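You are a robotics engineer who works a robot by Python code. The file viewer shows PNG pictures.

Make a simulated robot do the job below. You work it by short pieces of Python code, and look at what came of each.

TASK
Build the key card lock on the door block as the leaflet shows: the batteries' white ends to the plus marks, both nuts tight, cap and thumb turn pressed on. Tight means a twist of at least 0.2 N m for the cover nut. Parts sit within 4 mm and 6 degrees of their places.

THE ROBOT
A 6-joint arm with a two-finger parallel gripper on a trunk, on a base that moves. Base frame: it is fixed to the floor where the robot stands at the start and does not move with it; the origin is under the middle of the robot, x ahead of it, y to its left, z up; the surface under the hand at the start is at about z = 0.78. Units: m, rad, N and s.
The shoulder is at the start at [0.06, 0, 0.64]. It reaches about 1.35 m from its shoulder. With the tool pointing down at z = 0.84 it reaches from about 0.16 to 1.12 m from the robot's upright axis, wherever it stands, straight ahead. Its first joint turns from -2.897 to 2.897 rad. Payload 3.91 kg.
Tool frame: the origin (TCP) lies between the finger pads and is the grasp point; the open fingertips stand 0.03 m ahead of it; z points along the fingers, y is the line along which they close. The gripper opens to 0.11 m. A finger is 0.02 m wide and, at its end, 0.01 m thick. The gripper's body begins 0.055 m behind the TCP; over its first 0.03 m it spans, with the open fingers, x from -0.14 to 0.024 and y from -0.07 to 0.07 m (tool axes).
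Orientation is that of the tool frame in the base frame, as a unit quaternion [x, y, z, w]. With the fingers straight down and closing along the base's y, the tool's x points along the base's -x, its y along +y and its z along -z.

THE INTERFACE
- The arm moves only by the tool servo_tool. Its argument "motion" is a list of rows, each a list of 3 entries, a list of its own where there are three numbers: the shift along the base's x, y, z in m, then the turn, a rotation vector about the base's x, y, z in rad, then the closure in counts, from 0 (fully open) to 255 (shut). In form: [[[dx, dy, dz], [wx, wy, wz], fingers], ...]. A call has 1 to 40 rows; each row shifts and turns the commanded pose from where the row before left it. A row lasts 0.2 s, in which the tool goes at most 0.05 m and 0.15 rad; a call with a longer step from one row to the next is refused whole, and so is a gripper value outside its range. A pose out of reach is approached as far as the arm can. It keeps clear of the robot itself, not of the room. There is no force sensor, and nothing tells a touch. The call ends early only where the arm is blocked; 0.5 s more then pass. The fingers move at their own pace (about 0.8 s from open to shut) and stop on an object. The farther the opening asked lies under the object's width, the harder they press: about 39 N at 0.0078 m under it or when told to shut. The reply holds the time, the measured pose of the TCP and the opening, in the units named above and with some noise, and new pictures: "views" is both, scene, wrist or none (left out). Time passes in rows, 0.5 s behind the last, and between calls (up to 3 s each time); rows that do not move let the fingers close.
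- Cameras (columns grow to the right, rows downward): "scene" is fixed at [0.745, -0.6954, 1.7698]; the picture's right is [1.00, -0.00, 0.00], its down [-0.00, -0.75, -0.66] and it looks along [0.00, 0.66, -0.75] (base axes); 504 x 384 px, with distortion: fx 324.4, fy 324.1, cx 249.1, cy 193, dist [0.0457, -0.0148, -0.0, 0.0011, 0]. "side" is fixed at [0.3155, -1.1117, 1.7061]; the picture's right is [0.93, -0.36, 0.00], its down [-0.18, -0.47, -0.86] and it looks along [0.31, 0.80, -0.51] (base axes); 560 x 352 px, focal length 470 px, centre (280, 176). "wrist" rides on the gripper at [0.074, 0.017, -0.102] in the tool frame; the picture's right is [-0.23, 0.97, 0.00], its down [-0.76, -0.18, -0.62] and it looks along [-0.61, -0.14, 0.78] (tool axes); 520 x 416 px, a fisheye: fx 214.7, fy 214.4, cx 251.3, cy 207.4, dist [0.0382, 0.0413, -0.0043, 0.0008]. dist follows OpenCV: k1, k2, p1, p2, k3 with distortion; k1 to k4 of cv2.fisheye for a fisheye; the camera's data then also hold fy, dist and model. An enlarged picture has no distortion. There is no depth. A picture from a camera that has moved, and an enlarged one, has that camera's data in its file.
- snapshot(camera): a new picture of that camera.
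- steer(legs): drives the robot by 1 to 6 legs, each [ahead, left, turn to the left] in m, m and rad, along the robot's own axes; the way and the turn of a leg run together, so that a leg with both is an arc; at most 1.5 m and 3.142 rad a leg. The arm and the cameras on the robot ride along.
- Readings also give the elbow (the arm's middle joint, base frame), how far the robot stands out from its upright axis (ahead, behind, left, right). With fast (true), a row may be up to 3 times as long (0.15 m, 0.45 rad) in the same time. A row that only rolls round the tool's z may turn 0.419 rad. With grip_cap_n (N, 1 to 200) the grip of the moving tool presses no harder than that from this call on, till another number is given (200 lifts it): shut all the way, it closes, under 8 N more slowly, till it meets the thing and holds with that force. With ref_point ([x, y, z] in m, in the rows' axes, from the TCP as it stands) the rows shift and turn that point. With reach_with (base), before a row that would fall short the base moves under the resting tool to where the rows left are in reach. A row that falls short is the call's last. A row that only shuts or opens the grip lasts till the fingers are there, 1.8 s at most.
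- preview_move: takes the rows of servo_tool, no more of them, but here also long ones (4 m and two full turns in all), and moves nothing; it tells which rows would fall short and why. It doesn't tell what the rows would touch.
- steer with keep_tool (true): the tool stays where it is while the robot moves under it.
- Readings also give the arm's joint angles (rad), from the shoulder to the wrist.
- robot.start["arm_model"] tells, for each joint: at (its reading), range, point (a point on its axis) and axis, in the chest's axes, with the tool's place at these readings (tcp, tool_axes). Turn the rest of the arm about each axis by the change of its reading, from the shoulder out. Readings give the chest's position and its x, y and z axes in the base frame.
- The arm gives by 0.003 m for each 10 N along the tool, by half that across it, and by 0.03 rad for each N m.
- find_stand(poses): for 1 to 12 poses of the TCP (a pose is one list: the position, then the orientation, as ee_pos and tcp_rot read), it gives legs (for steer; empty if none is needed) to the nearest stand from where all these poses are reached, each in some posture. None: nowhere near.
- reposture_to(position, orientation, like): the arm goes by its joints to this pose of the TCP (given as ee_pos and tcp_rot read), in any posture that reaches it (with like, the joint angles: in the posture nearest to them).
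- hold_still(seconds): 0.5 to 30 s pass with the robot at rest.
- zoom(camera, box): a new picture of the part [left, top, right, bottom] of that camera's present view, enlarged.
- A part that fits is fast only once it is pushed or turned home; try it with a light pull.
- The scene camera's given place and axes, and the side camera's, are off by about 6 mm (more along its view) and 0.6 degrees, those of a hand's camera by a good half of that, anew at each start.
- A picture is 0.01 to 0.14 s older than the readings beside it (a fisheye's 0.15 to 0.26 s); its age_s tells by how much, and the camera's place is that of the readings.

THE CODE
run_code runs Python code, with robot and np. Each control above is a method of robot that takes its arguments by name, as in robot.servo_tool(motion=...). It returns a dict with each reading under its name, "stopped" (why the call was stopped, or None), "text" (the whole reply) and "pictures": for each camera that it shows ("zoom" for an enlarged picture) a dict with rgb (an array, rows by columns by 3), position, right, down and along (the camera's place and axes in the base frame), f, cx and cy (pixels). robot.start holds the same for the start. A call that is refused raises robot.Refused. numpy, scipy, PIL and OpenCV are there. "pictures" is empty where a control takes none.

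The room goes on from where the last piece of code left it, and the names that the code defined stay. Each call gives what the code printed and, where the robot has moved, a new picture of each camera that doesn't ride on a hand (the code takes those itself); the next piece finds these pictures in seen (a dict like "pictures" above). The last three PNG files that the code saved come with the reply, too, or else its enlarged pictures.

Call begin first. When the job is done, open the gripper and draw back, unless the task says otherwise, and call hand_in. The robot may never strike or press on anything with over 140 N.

Request:
begin()

```text
The code runs in /workdir/runs/start0.
t: 0.0
ee_pos: [0.5878, -0.0691, 1.1621]
tcp_rot: [0.001, 1.0, 0.0, 0.0]
grip_width: 0.1099
joint angles: [0.131, -0.08, 0.0, 1.485, 0.0, 1.735, -0.131]
elbow: [0.0611, 0.0003, 1.2383]
robot x, y, heading: [-0.0025, 0.0025, 0.001]
stands out: [0.731, 0.305, 0.305, 0.305]
chest position: [0.0606, -0.0001, 0.6389]
chest axes: [[1.0, 0.0, -0.0026], [0.0, 1.0, 0.0002], [0.0026, -0.0002, 1.0]]
at 0 s; pictures: scene, side
```

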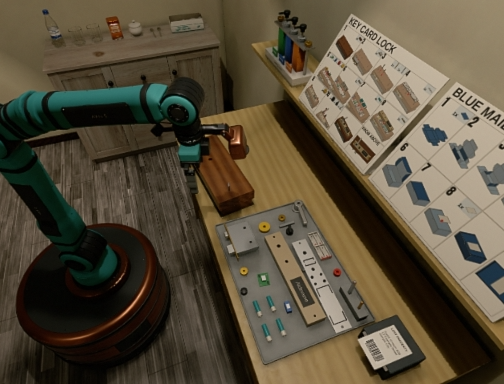

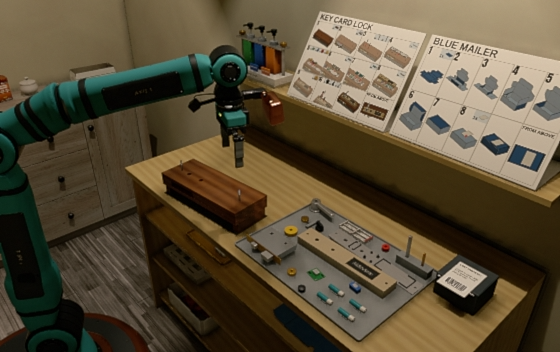

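```python
import json, os
from PIL import Image
print({k:(v if k not in('pictures',) else list(v)) for k,v in robot.start.items() if k!='text'})
def save(p,name,scale=1):
    im=Image.fromarray(p['rgb'])
    if scale!=1: im=im.resize((int(im.width*scale),int(im.height*scale)),Image.LANCZOS)
    im.save(name); return im.size
r=robot.zoom(camera='side',box=[280,5,425,140]); print(r['text']); print({k:v for k,v in r['pictures']['zoom'].items() if k!='rgb'}); print(save(r['pictures']['zoom'],'a.png'))
r=robot.zoom(camera='scene',box=[295,10,455,180]); print(save(r['pictures']['zoom'],'b.png'))
r=robot.zoom(camera='scene',box=[205,190,385,370]); print(save(r['pictures']['zoom'],'c.png'))
```

```text
{'stopped': None, 't': 0.0, 'ee_pos': [0.5878, -0.0691, 1.1621], 'tcp_rot': [0.001, 1.0, 0.0, 0.0], 'grip_width': 0.1099, 'joint angles': [0.131, -0.08, 0.0, 1.485, 0.0, 1.735, -0.131], 'elbow': [0.0611, 0.0003, 1.2383], 'robot x, y, heading': [-0.0025, 0.0025, 0.001], 'stands out': [0.731, 0.305, 0.305, 0.305], 'chest position': [0.0606, -0.0001, 0.6389], 'chest axes': [[1.0, 0.0, -0.0026], [0.0, 1.0, 0.0002], [0.0026, -0.0002, 1.0]], 'pictures': ['scene', 'wrist', 'side'], 'arm_model': {'at': [0.13142, -0.08029, 0.0, 1.4858, 0.0, 1.73468, -0.13177], 'range': [[-2.86234, 2.86234], [-1.46608, 2.05949], [0.0, 0.0], [0.03491, 2.56563], [-2.86234, 2.86234], [-2.00713, 2.00713], [-3.00197, 3.00197]], 'point': [[-0.0013, 0.0001, -0.1493], [-0.0016, 0.0001, 0.0007], [-0.0162, 0.002, 0.1779], [-0.0046, 0.0005, 0.5953], [0.1589, -0.0212, 0.6701], [0.5226, -0.0692, 0.7323], [0.5229, -0.0693, 0.6623]], 'axis': [[0.0026, -0.0002, -1.0], [0.131, 0.9914, 0.0001], [0.0, 0.0, 0.0], [0.131, 0.9914, 0.0001], [0.9774, -0.1292, 0.167], [0.131, 0.9914, 0.0002], [0.004, -0.0004, -1.0]], 'slides': [False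, False, False, False, False, False, False], 'tcp': [0.5234, -0.0693, 0.5273], 'tool_axes': [[-1.0, -0.0004, -0.004], [-0.0004, 1.0, -0.0004], [0.004, -0.0004, -1.0]]}}
2.61 times; it has an f, cx and cy of its own
{'position': array([ 0.3155, -1.1117,  1.7061]), 'right': array([ 0.9321, -0.3622,  0.    ]), 'down': array([-0.1834, -0.4718, -0.8624]), 'along': array([ 0.3124,  0.8038, -0.5062]), 'f': 1226.0, 'cx': 91.0, 'cy': 445.9, 'age_s': 0.097}
(560, 352)
(504, 383)
(504, 383)
at 0 s; pictures: a.png, b.png, c.png
```

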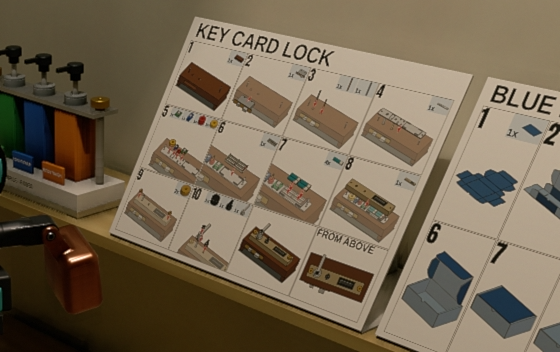

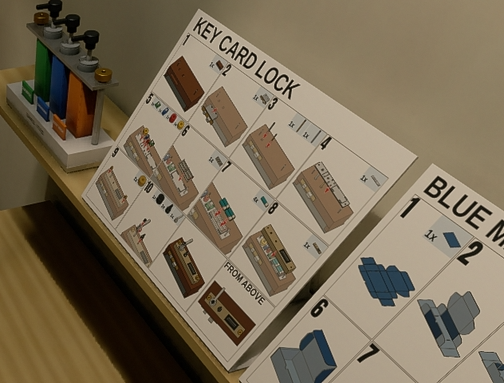

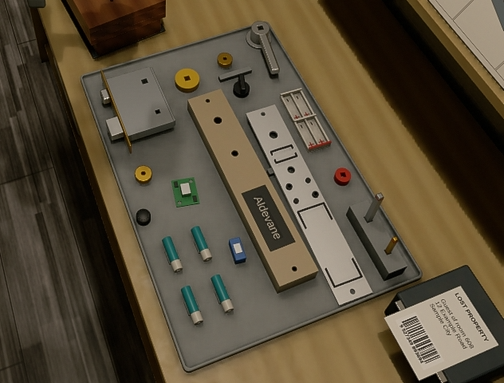

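```python
def zs(cam,box,name,scale=2):
    r=robot.zoom(camera=cam,box=box); p=r['pictures']['zoom']; save(p,name,scale); return p
zs('side',[298,15,378,66],'a.png');zs('side',[345,25,425,76],'b.png');zs('side',[290,45,370,96],'c.png')
```

```text
at 0 s; pictures: a.png, b.png, c.png
```

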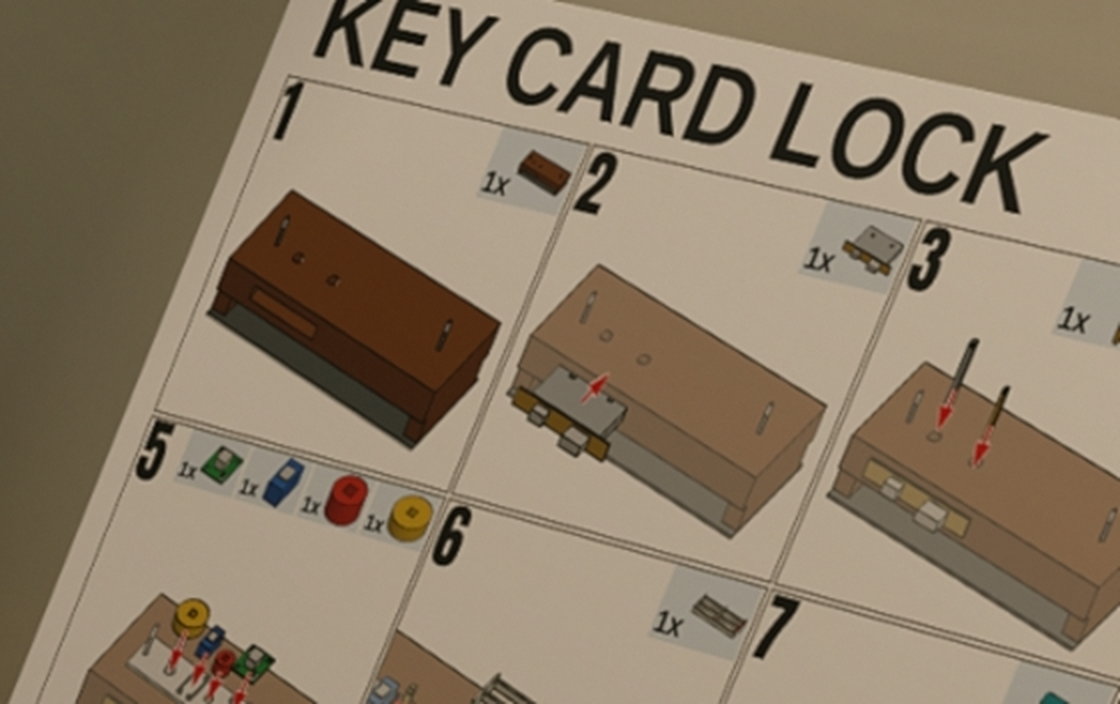

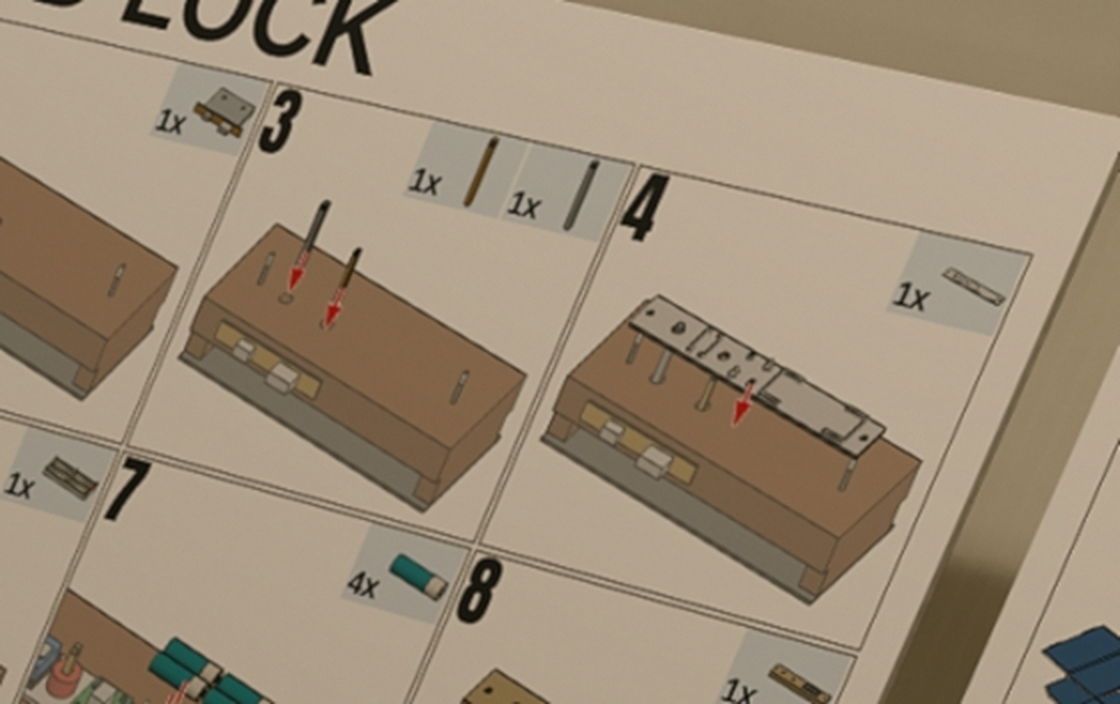

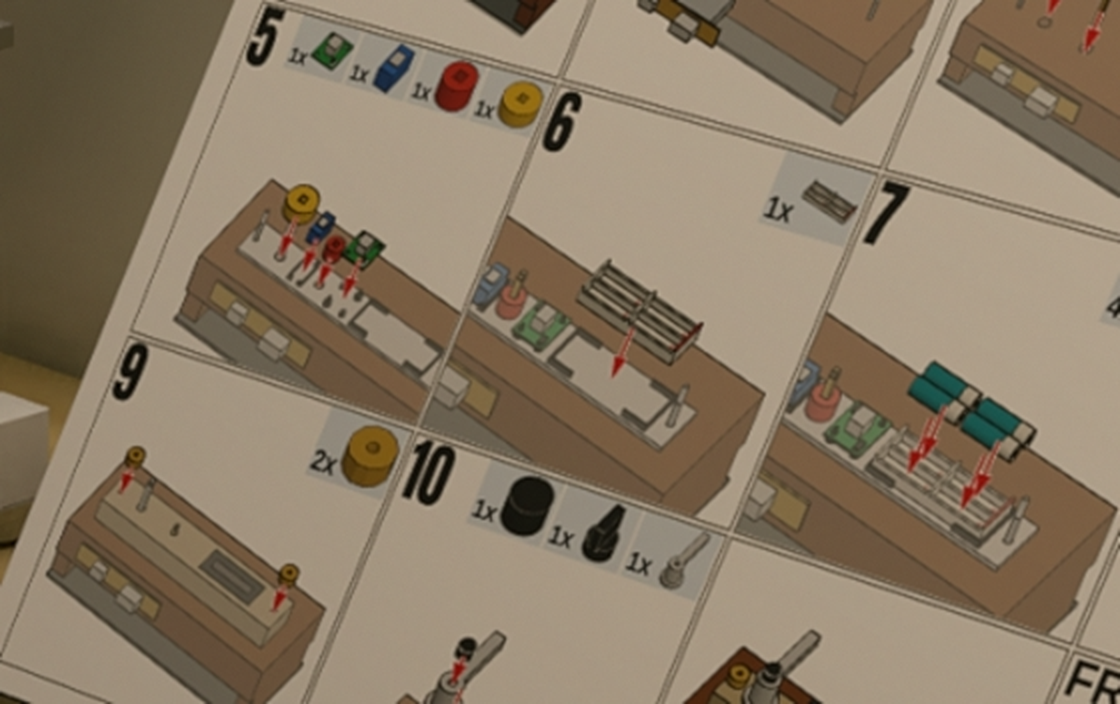

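```python
zs('side',[335,55,415,106],'a.png');zs('side',[285,70,365,121],'b.png');zs('side',[325,85,405,136],'c.png')
```

```text
at 0 s; pictures: a.png, b.png, c.png
```

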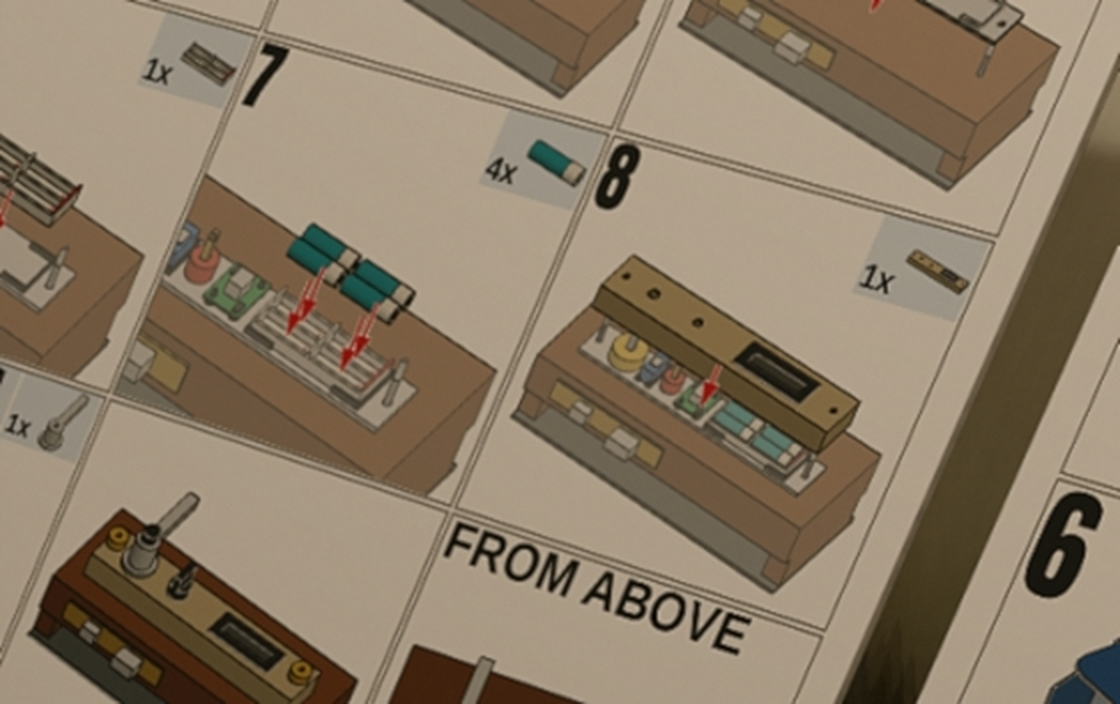

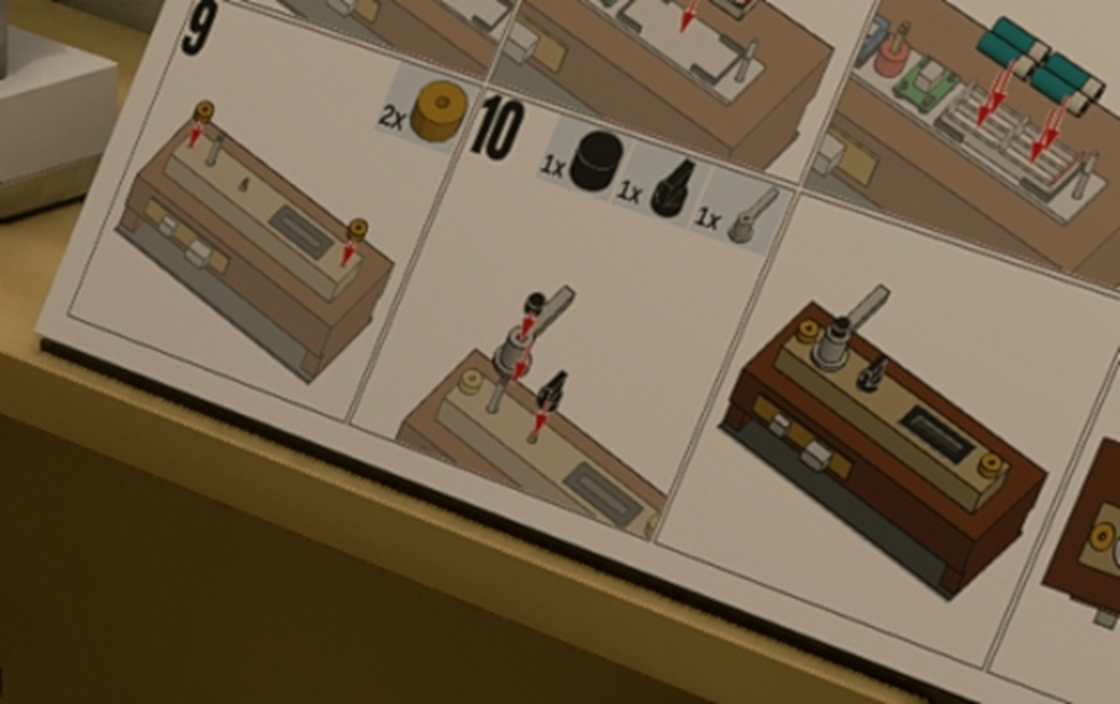

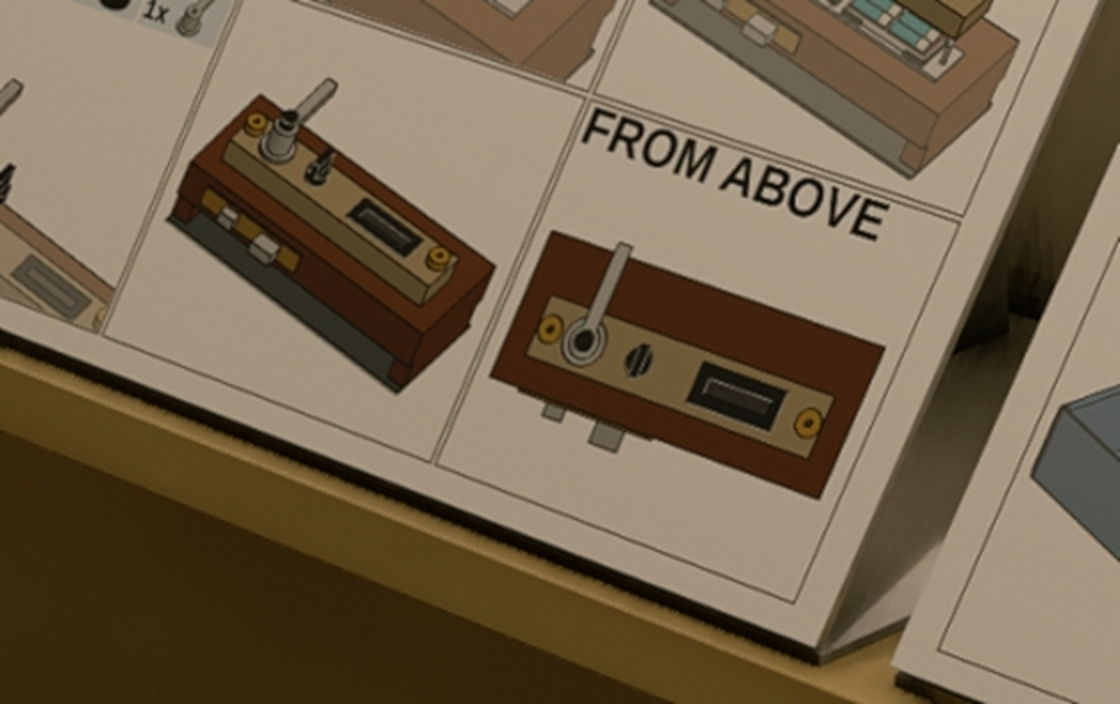

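```python
zs('side',[150,145,280,240],'a.png');zs('side',[230,190,345,300],'b.png')
r=robot.snapshot(camera='wrist'); p=r['pictures']['wrist']; print({k:v for k,v in p.items() if k!='rgb'}); save(p,'c.png',2); print(r.keys())
import time
```

```text
{'position': array([ 0.5165, -0.0526,  1.2665]), 'right': array([0.2285, 0.9735, 0.0013]), 'down': array([ 0.7612, -0.1795,  0.6232]), 'along': array([ 0.607 , -0.1414, -0.7821]), 'f': 214.7, 'cx': 251.3, 'cy': 207.4, 'fy': 214.4, 'dist': array([ 0.0382,  0.0413, -0.0043,  0.0008]), 'model': 'fisheye', 'age_s': 0.253}
dict_keys(['stopped', 'text', 'taken', 'pictures'])
at 0 s; pictures: a.png, b.png, c.png
```

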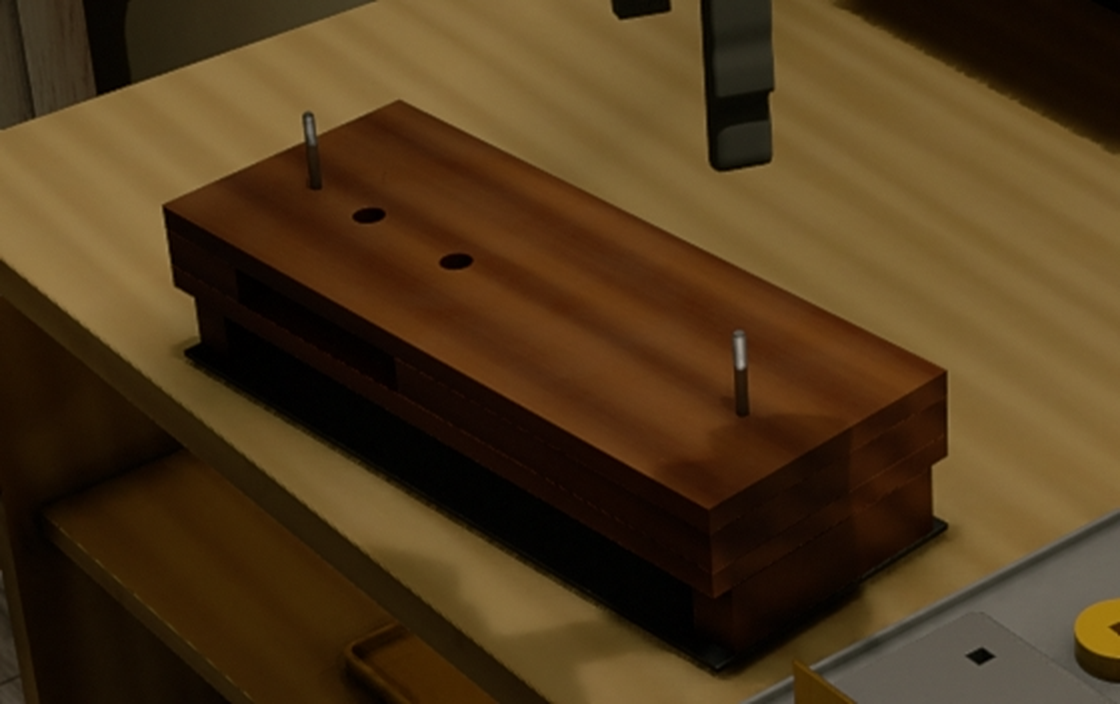

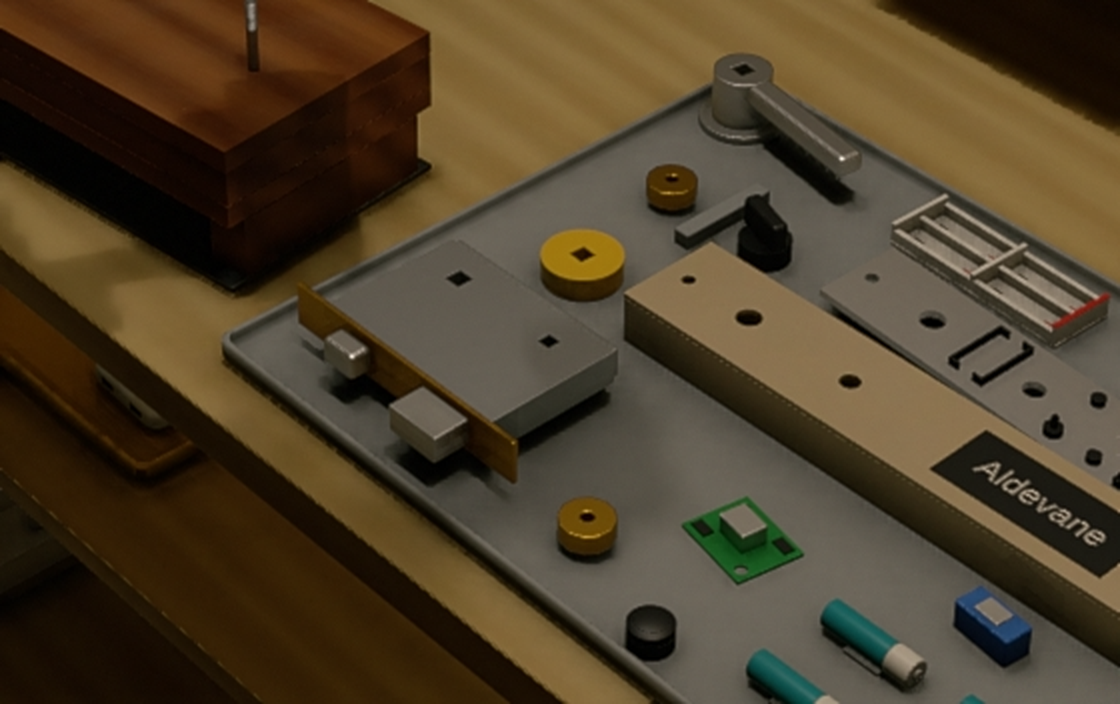

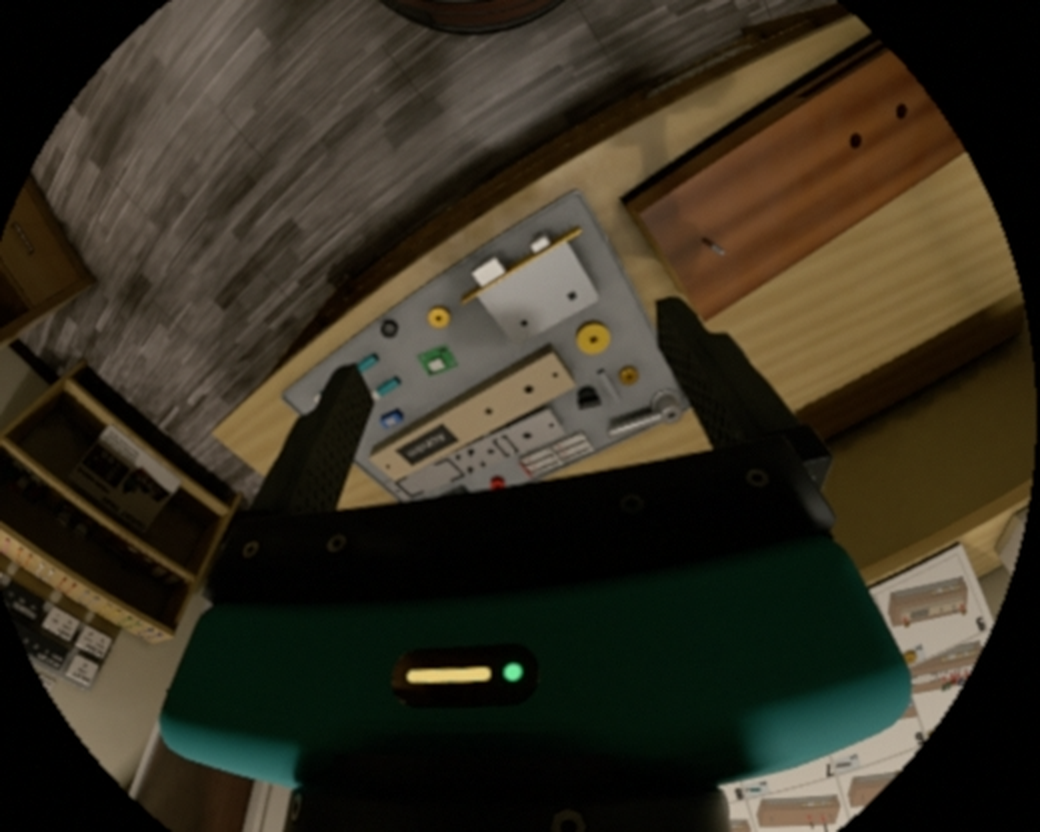

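```python
zs('side',[335,210,445,290],'a.png');zs('side',[285,255,405,345],'b.png');zs('side',[180,40,310,175],'c.png')
```

```text
at 0 s; pictures: a.png, b.png, c.png
```

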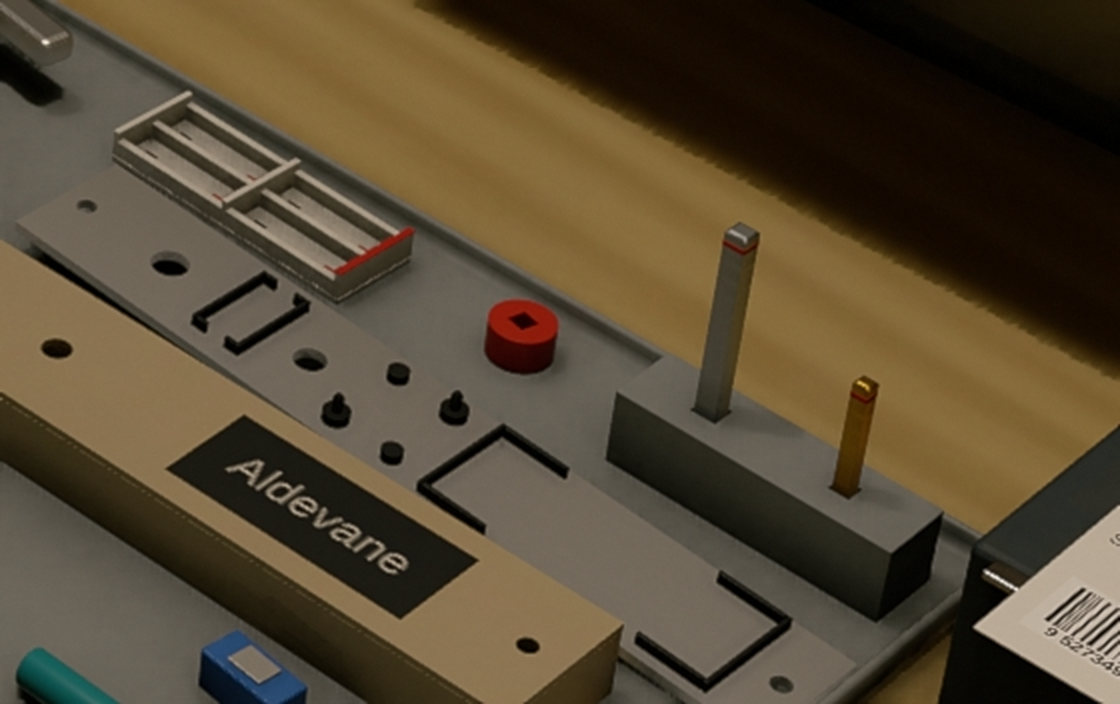

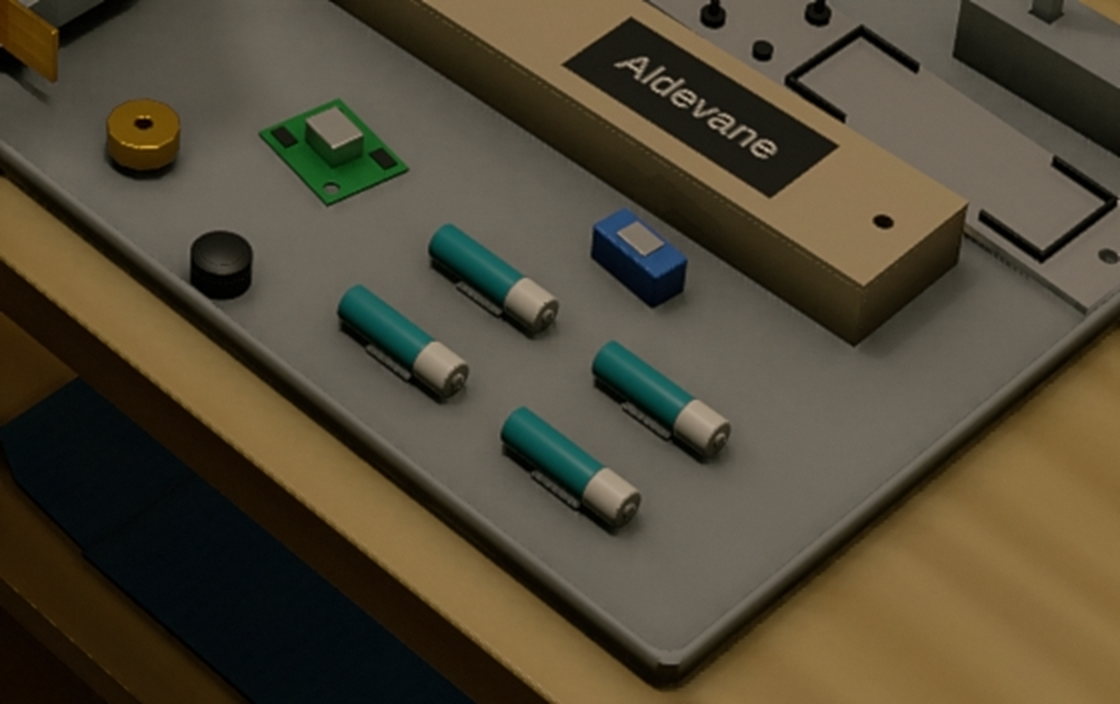

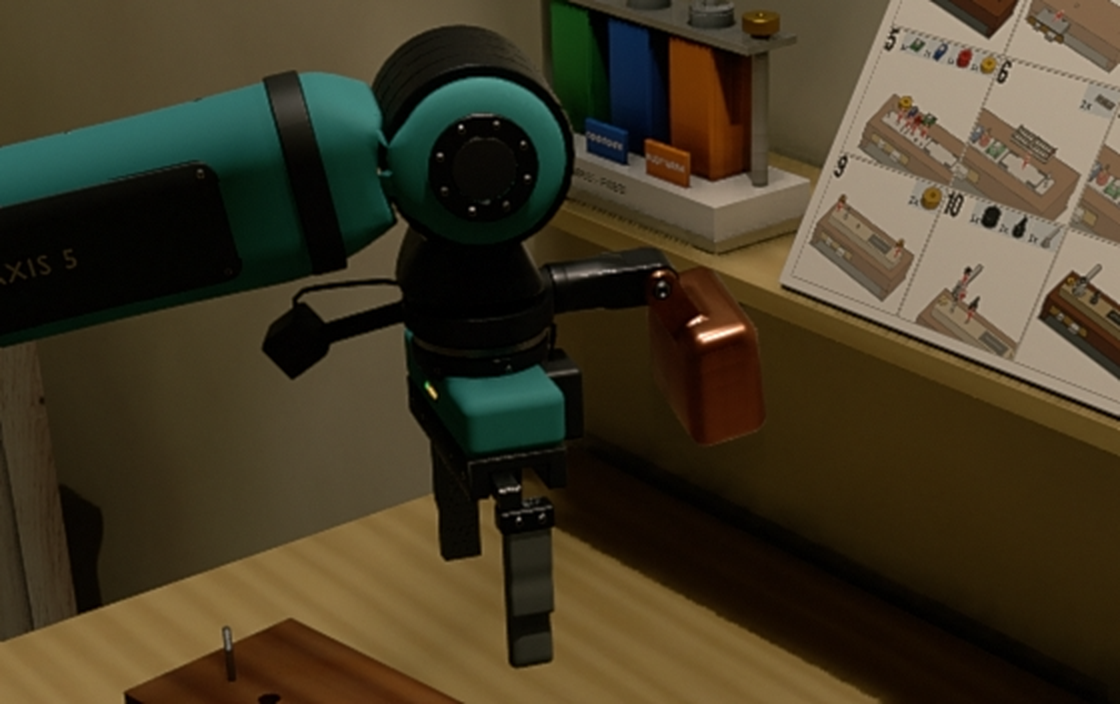

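```python
lib = r'''
import numpy as np, cv2, pickle, time
from PIL import Image, ImageDraw
from scipy.spatial.transform import Rotation as Rot
from scipy.optimize import least_squares
np.set_printoptions(precision=4,suppress=True,linewidth=160)
def camR(p): 
    M=np.array([p['right'],p['down'],p['along']],float).T
    u,s,vt=np.linalg.svd(M); return u@vt
def ray_cam(p,uv):
    uv=np.atleast_2d(np.array(uv,float))
    K=np.array([[p['f'],0,p['cx']],[0,p.get('fy',p['f']),p['cy']],[0,0,1]])
    if p.get('model')=='fisheye':
        n=cv2.fisheye.undistortPoints(uv[:,None,:],K,np.array(p['dist'],float))[:,0]
    elif 'dist' in p:
        n=cv2.undistortPoints(uv[:,None,:],K,np.array(p['dist'],float))[:,0]
    else: n=(uv-K[:2,2])/np.diag(K)[:2]
    d=np.c_[n,np.ones(len(n))]; return d/np.linalg.norm(d,axis=1,keepdims=True)
def ray(p,uv): return np.array(p['position'],float), ray_cam(p,uv)@camR(p).T
def proj_cam(p,Xc):
    Xc=np.atleast_2d(Xc)
    fx=p['f']; fy=p.get('fy',fx)
    if p.get('model')=='fisheye':
        r=np.hypot(Xc[:,0],Xc[:,1])+1e-12; th=np.arctan2(r,Xc[:,2]); k=p['dist']
        td=th*(1+k[0]*th**2+k[1]*th**4+k[2]*th**6+k[3]*th**8); n=Xc[:,:2]*(td/r)[:,None]
    else:
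        n=Xc[:,:2]/Xc[:,2:]
        if 'dist' in p:
            k1,k2,p1,p2,k3=p['dist']; x,y=n.T; r2=x*x+y*y; g=1+k1*r2+k2*r2**2+k3*r2**3
            n=np.c_[x*g+2*p1*x*y+p2*(r2+2*x*x), y*g+p1*(r2+2*y*y)+2*p2*x*y]
    return n*[fx,fy]+[p['cx'],p['cy']]
def proj(p,X): return proj_cam(p,(np.atleast_2d(X)-p['position'])@camR(p))
def onz(p,uv,z):
    o,d=ray(p,uv); X=o+d*((z-o[2])/d[:,2])[:,None]; return X[0] if len(X)==1 else X
def tri(obs):
    A=np.zeros((3,3));b=np.zeros(3);L=[]
    for p,uv in obs:
        o,d=ray(p,uv); d=d[0]; M=np.eye(3)-np.outer(d,d); A+=M; b+=M@o; L.append((o,M))
    X=np.linalg.solve(A,b); return X,[round(float(np.linalg.norm(M@(X-o)))*1000,2) for o,M in L]
def save(p,name,scale=1,gain=1.0,gamma=1.0):
    a=p['rgb'] if isinstance(p,dict) else p
    if gain!=1 or gamma!=1: a=(np.clip((a/255.*gain),0,1)**gamma*255).astype(np.uint8)
    im=Image.fromarray(a)
    if scale!=1: im=im.resize((int(im.width*scale),int(im.height*scale)),Image.BICUBIC)
    im.save(name)
'''
open('lib.py','w').write(lib); exec(lib)
S0=robot.start['pictures']
print({k:v for k,v in S0['scene'].items() if k!='rgb'})
pa=robot.zoom(camera='side',box=[150,145,280,240])['pictures']['zoom']
pb=robot.zoom(camera='scene',box=[180,125,280,225])['pictures']['zoom']; save(pb,'a.png',2,gamma=.7)
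print({k:v for k,v in pb.items() if k!='rgb'})
pw=robot.zoom(camera='wrist',box=[300,20,480,170])['pictures']['zoom']; save(pw,'b.png',2,gamma=.7)
print({k:v for k,v in pw.items() if k!='rgb'})
for n,uv,z in [('tray1',(216,225),.785),('tray2',(301,201),.785),('tray3',(266,363),.785),('tabnear',(258,383),.78),('tabfar',(284,101),.78)]:
    print(n,onz(S0['scene'],uv,z))
print(tri([(pa,(739/2,332/2)),(S0['wrist'],(723/2,253/2))]))
print(tri([(pa,(456/2,261/2)),(S0['wrist'],(855/2,140/2))]))
print(tri([(pa,(368/2,215/2)),(S0['wrist'],(901/2,111/2))]))
```

```text
{'position': array([ 0.745 , -0.6954,  1.7698]), 'right': array([ 1.    , -0.0037,  0.    ]), 'down': array([-0.0028, -0.7485, -0.6631]), 'along': array([ 0.0024,  0.6631, -0.7485]), 'f': 324.4, 'cx': 249.1, 'cy': 193.0, 'fy': 324.1, 'dist': array([ 0.0457, -0.0148, -0.    ,  0.0011,  0.    ]), 'model': 'radial', 'age_s': 0.125}
{'position': array([ 0.745 , -0.6954,  1.7698]), 'right': array([ 1.    , -0.0037,  0.    ]), 'down': array([-0.0028, -0.7485, -0.6631]), 'along': array([ 0.0024,  0.6631, -0.7485]), 'f': 1242.0, 'cx': 324.8, 'cy': 260.1, 'age_s': 0.125}
{'position': array([ 0.5165, -0.0526,  1.2665]), 'right': array([0.2285, 0.9735, 0.0013]), 'down': array([ 0.7612, -0.1795,  0.6232]), 'along': array([ 0.607 , -0.1414, -0.7821]), 'f': 264.6, 'cx': -47.5, 'cy': 567.2, 'age_s': 0.253}
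tray1 [0.6242 0.018  0.785 ]
tray2 [0.9537 0.1339 0.785 ]
tray3 [ 0.7921 -0.4477  0.785 ]
tabnear [ 0.7691 -0.4942  0.78  ]
tabfar [0.9395 0.8469 0.78  ]
(array([0.6551, 0.1163, 0.9121]), [1.72, 1.72])
(array([0.5681, 0.2854, 0.8713]), [2.38, 2.38])
(array([0.5397, 0.3454, 0.869 ]), [3.04, 3.04])
at 0 s; pictures: a.png, b.png
```

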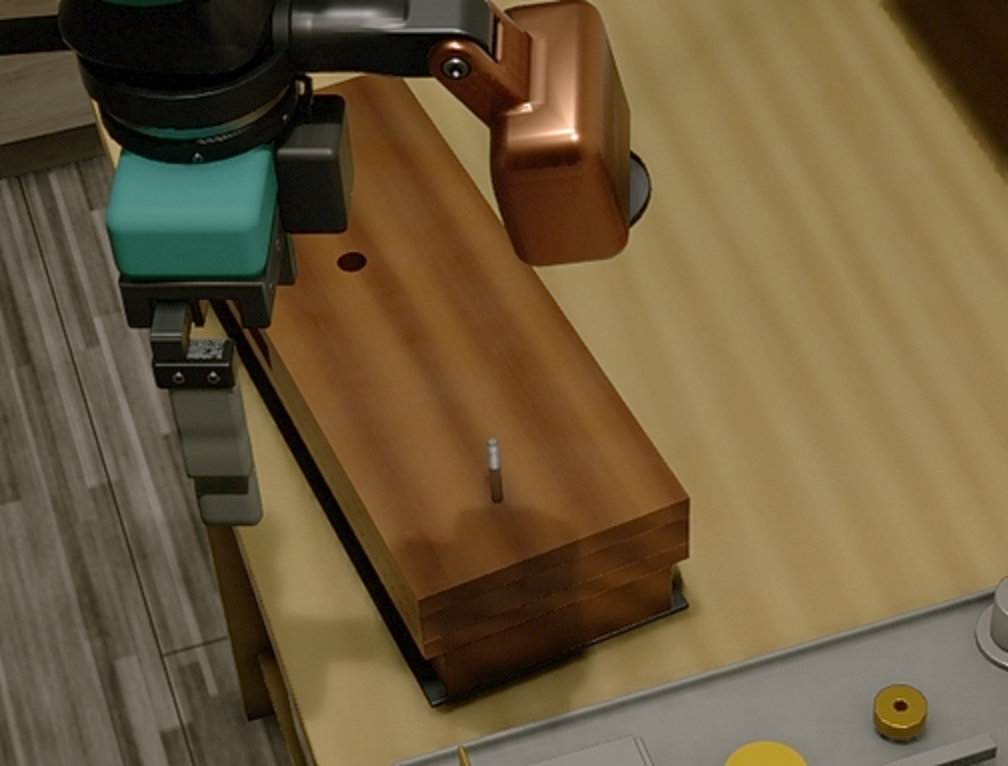

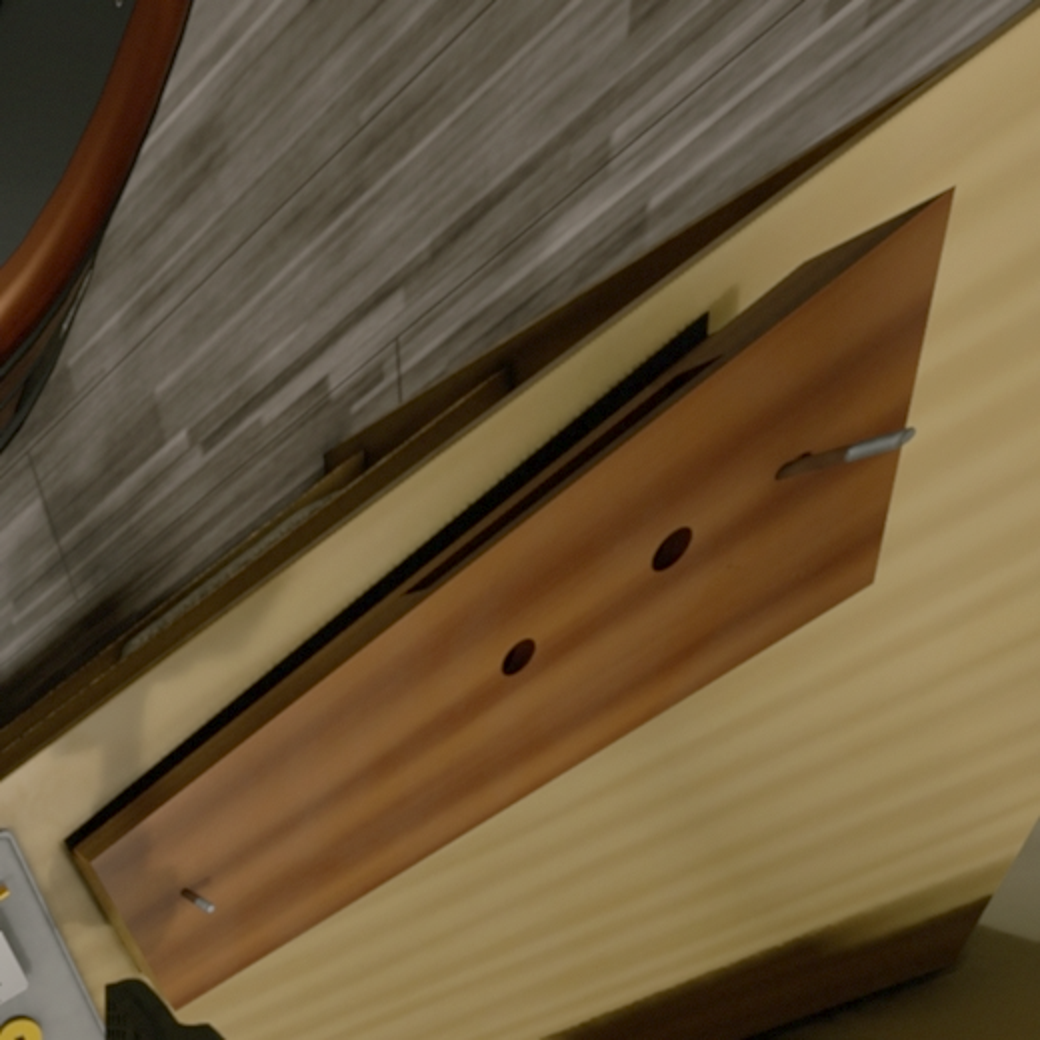

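```python
L=[]
t0=time.time()
for i in range(8):
    r=robot.hold_still(seconds=0.5); L.append(r['ee_pos']+r['tcp_rot']+[r['grip_width']]+r['joint angles']+r['robot x, y, heading'])
print(time.time()-t0); print(np.array(L)); print(r['text'])
for i in range(4):
    t0=time.time();p=robot.snapshot(camera='wrist')['pictures']['wrist']; print(p['position'],p['right'],p['along'],time.time()-t0)
print(repr(p['position'][0]))
print([a for a in dir(robot) if not a.startswith('_')])
```

```text
3.0708885192871094
[[ 0.5879 -0.0694  1.162   0.001   1.      0.      0.      0.1099  0.133  -0.08    0.      1.485   0.      1.735  -0.133  -0.0025  0.0025  0.001 ]
 [ 0.588  -0.0694  1.162   0.001   1.      0.      0.      0.1099  0.133  -0.08    0.      1.485   0.      1.735  -0.133  -0.0025  0.0025  0.001 ]
 [ 0.588  -0.0694  1.162   0.001   1.      0.      0.      0.1099  0.133  -0.08    0.      1.485   0.      1.735  -0.133  -0.0025  0.0025  0.001 ]
 [ 0.5879 -0.0694  1.162   0.001   1.      0.      0.      0.1099  0.133  -0.08    0.      1.485   0.      1.735  -0.133  -0.0025  0.0025  0.001 ]
 [ 0.5879 -0.0694  1.162   0.001   1.      0.      0.      0.1099  0.133  -0.08    0.      1.485   0.      1.735  -0.133  -0.0025  0.0025  0.001 ]
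 [ 0.5879 -0.0694  1.162   0.001   1.      0.      0.      0.1099  0.133  -0.08    0.      1.485   0.      1.735  -0.133  -0.0025  0.0025  0.001 ]
 [ 0.5879 -0.0694  1.162   0.001   1.      0.      0.      0.1099  0.133  -0.08    0.      1.485   0.      1.735  -0.133  -0.0025  0.0025  0.001 ]
 [ 0.588  -0.0694  1.162   0.001   1.      0.      0.      0.1099  0.133  -0.08    0.      1.485   0.      1.735  -0.133  -0.0025  0.0025  0.001 ]]
t: 4.1
ee_pos: [0.588, -0.0694, 1.162]
tcp_rot: [0.001, 1.0, 0.0, 0.0]
grip_width: 0.1099
joint angles: [0.133, -0.08, 0.0, 1.485, 0.0, 1.735, -0.133]
elbow: [0.0611, 0.0003, 1.2383]
robot x, y, heading: [-0.0025, 0.0025, 0.001]
stands out: [0.731, 0.305, 0.305, 0.305]
chest position: [0.0606, -0.0001, 0.6389]
chest axes: [[1.0, 0.0, -0.0026], [0.0, 1.0, 0.0002], [0.0026, -0.0002, 1.0]]
[ 0.5168 -0.0529  1.2665] [0.2285 0.9735 0.0012] [ 0.6062 -0.1413 -0.7827] 1.0554742813110352
[ 0.5168 -0.0529  1.2665] [0.2285 0.9735 0.0012] [ 0.6062 -0.1413 -0.7827] 0.8167886734008789
[ 0.5168 -0.0529  1.2665] [0.2285 0.9735 0.0012] [ 0.6062 -0.1413 -0.7827] 0.7459087371826172
[ 0.5168 -0.0529  1.2665] [0.2285 0.9735 0.0012] [ 0.6062 -0.1413 -0.7827] 0.7500367164611816
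np.float64(0.5168)
['Refused', 'start']
at 4 s; pictures: scene, side
```

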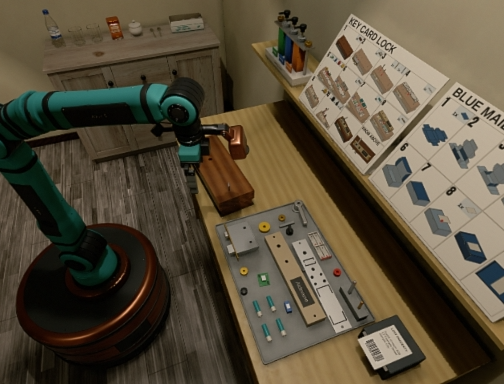

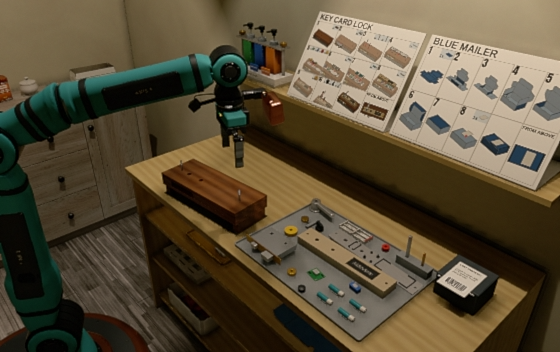

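```python
for n,a,b in [('leafLL',(298,99),(288,94)),('leafLR',(364,174),(386,130)),('spindle top',(341,259),(411,237)),('spin2',(0,0),(0,0))][:2]:
    print(n,tri([(S0['scene'],a),(S0['side'],b)]))
print('spindle',tri([(S0['scene'],(353.6,283)),(S0['side'],(411,238))]))
print('box',tri([(S0['scene'],(358,341)),(S0['side'],(437,281))]))
lib2 = r'''
R0=np.diag([-1.,1,-1])
def Rz(deg): return Rot.from_euler('z',deg,degrees=True).as_matrix()
def Rdown(deg): return Rz(deg)@R0
class St: pass
def upd(r):
    G.r=r; G.pos=np.array(r['ee_pos'],float); G.R=Rot.from_quat(r['tcp_rot']).as_matrix(); G.w=r['grip_width']; G.q=np.array(r['joint angles'])
    if r.get('stopped'): print('STOPPED:',r['stopped'])
    return r
def yaw(R): 
    M=R@R0.T; return np.degrees(np.arctan2(M[1,0]-M[0,1],M[0,0]+M[1,1]))
def cnt(w): return float(np.clip(255*(1-w/0.11),0,255))
def send(rows,**kw):
    kw.setdefault('views','none')
    for i in range(0,len(rows),40):
        ch=rows[i:i+40]
        r=robot.servo_tool(motion=[[list(map(float,a)),list(map(float,b)),float(c)] for a,b,c in ch],**kw); upd(r)
        for a,b,c in ch:
            G.cp=G.cp+np.array(a,float); G.cR=Rot.from_rotvec(b).as_matrix()@G.cR; G.g=c
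        if r.get('stopped'):
            print(r['text']); G.cp=G.pos.copy(); G.cR=G.R.copy(); raise RuntimeError('stopped')
    return r
def rows_to(p0,Ra,p1,Rb,g,v=0.04,w=0.12,ease=True,rv=None):
    dp=np.array(p1,float)-p0
    if rv is None: rv=Rot.from_matrix(Rb@Ra.T).as_rotvec()
    n=max(1,int(np.ceil(max(np.linalg.norm(dp)/v,np.linalg.norm(rv)/w)-1e-9)))
    wt=np.ones(n)
    if ease and n>=2: wt=np.r_[0.35,0.75,np.ones(max(n-2,0)),0.75,0.35]
    wt=wt/wt.sum()
    return [(dp*k,rv*k,g) for k in wt]
def go(p=None,R=None,g=None,v=0.04,w=0.12,wait=1,ease=True,rv=None,**kw):
    p=G.cp if p is None else np.array(p,float); R=G.cR if R is None else R; g=G.g if g is None else g
    rows=rows_to(G.cp,G.cR,p,R,g,v,w,ease,rv)+[(np.zeros(3),np.zeros(3),g)]*wait
    return send(rows,**kw)
def st(tag=''):
    e=Rot.from_matrix(G.R@G.cR.T).as_rotvec()
    print(tag,'pos',G.pos,'err mm',np.round((G.pos-G.cp)*1000,1),'yaw %.2f'%yaw(G.R),'roterr mrad',np.round(e*1000,0),'w %.4f'%G.w,'q7 %.2f'%G.q[6])
'''
open('lib2.py','w').write(lib2); exec(lib2)
G=St(); upd(robot.hold_still(seconds=0.5)); G.cp=G.pos.copy(); G.cR=G.R.copy(); G.g=0
go([0.76,-0.10,1.05],Rdown(20)); st(); print(G.r['text'])
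p=robot.snapshot(camera='wrist')['pictures']['wrist']; save(p,'a.png',2)
```

```text
leafLL (array([0.9252, 0.3646, 1.1038]), [6.58, 6.58])
leafLR (array([ 1.0683, -0.0462,  1.1192]), [2.85, 2.85])
spindle (array([ 1.0513, -0.2555,  0.8755]), [2.82, 2.82])
box (array([ 1.0336, -0.4066,  0.8489]), [4.73, 4.73])
 pos [ 0.7607 -0.0992  1.0517] err mm [0.7 0.8 1.7] yaw 20.04 roterr mrad [ 2. -2.  1.] w 0.1099 q7 -0.49
t: 7.2
ee_pos: [0.7607, -0.0992, 1.0517]
tcp_rot: [-0.174, 0.985, 0.001, 0.001]
grip_width: 0.1099
joint angles: [0.143, 0.187, 0.0, 1.384, 0.002, 1.567, -0.492]
elbow: [0.2135, -0.024, 1.2136]
joints allow a turn about the tool's z of: [3.491, -2.443]
robot x, y, heading: [-0.0025, 0.0025, 0.001]
stands out: [0.901, 0.305, 0.305, 0.305]
chest position: [0.0629, 0.0003, 0.6399]
chest axes: [[1.0, 0.0, -0.0039], [0.0, 1.0, 0.0004], [0.0039, -0.0004, 1.0]]
at 7 s; pictures: scene, side, a.png
```

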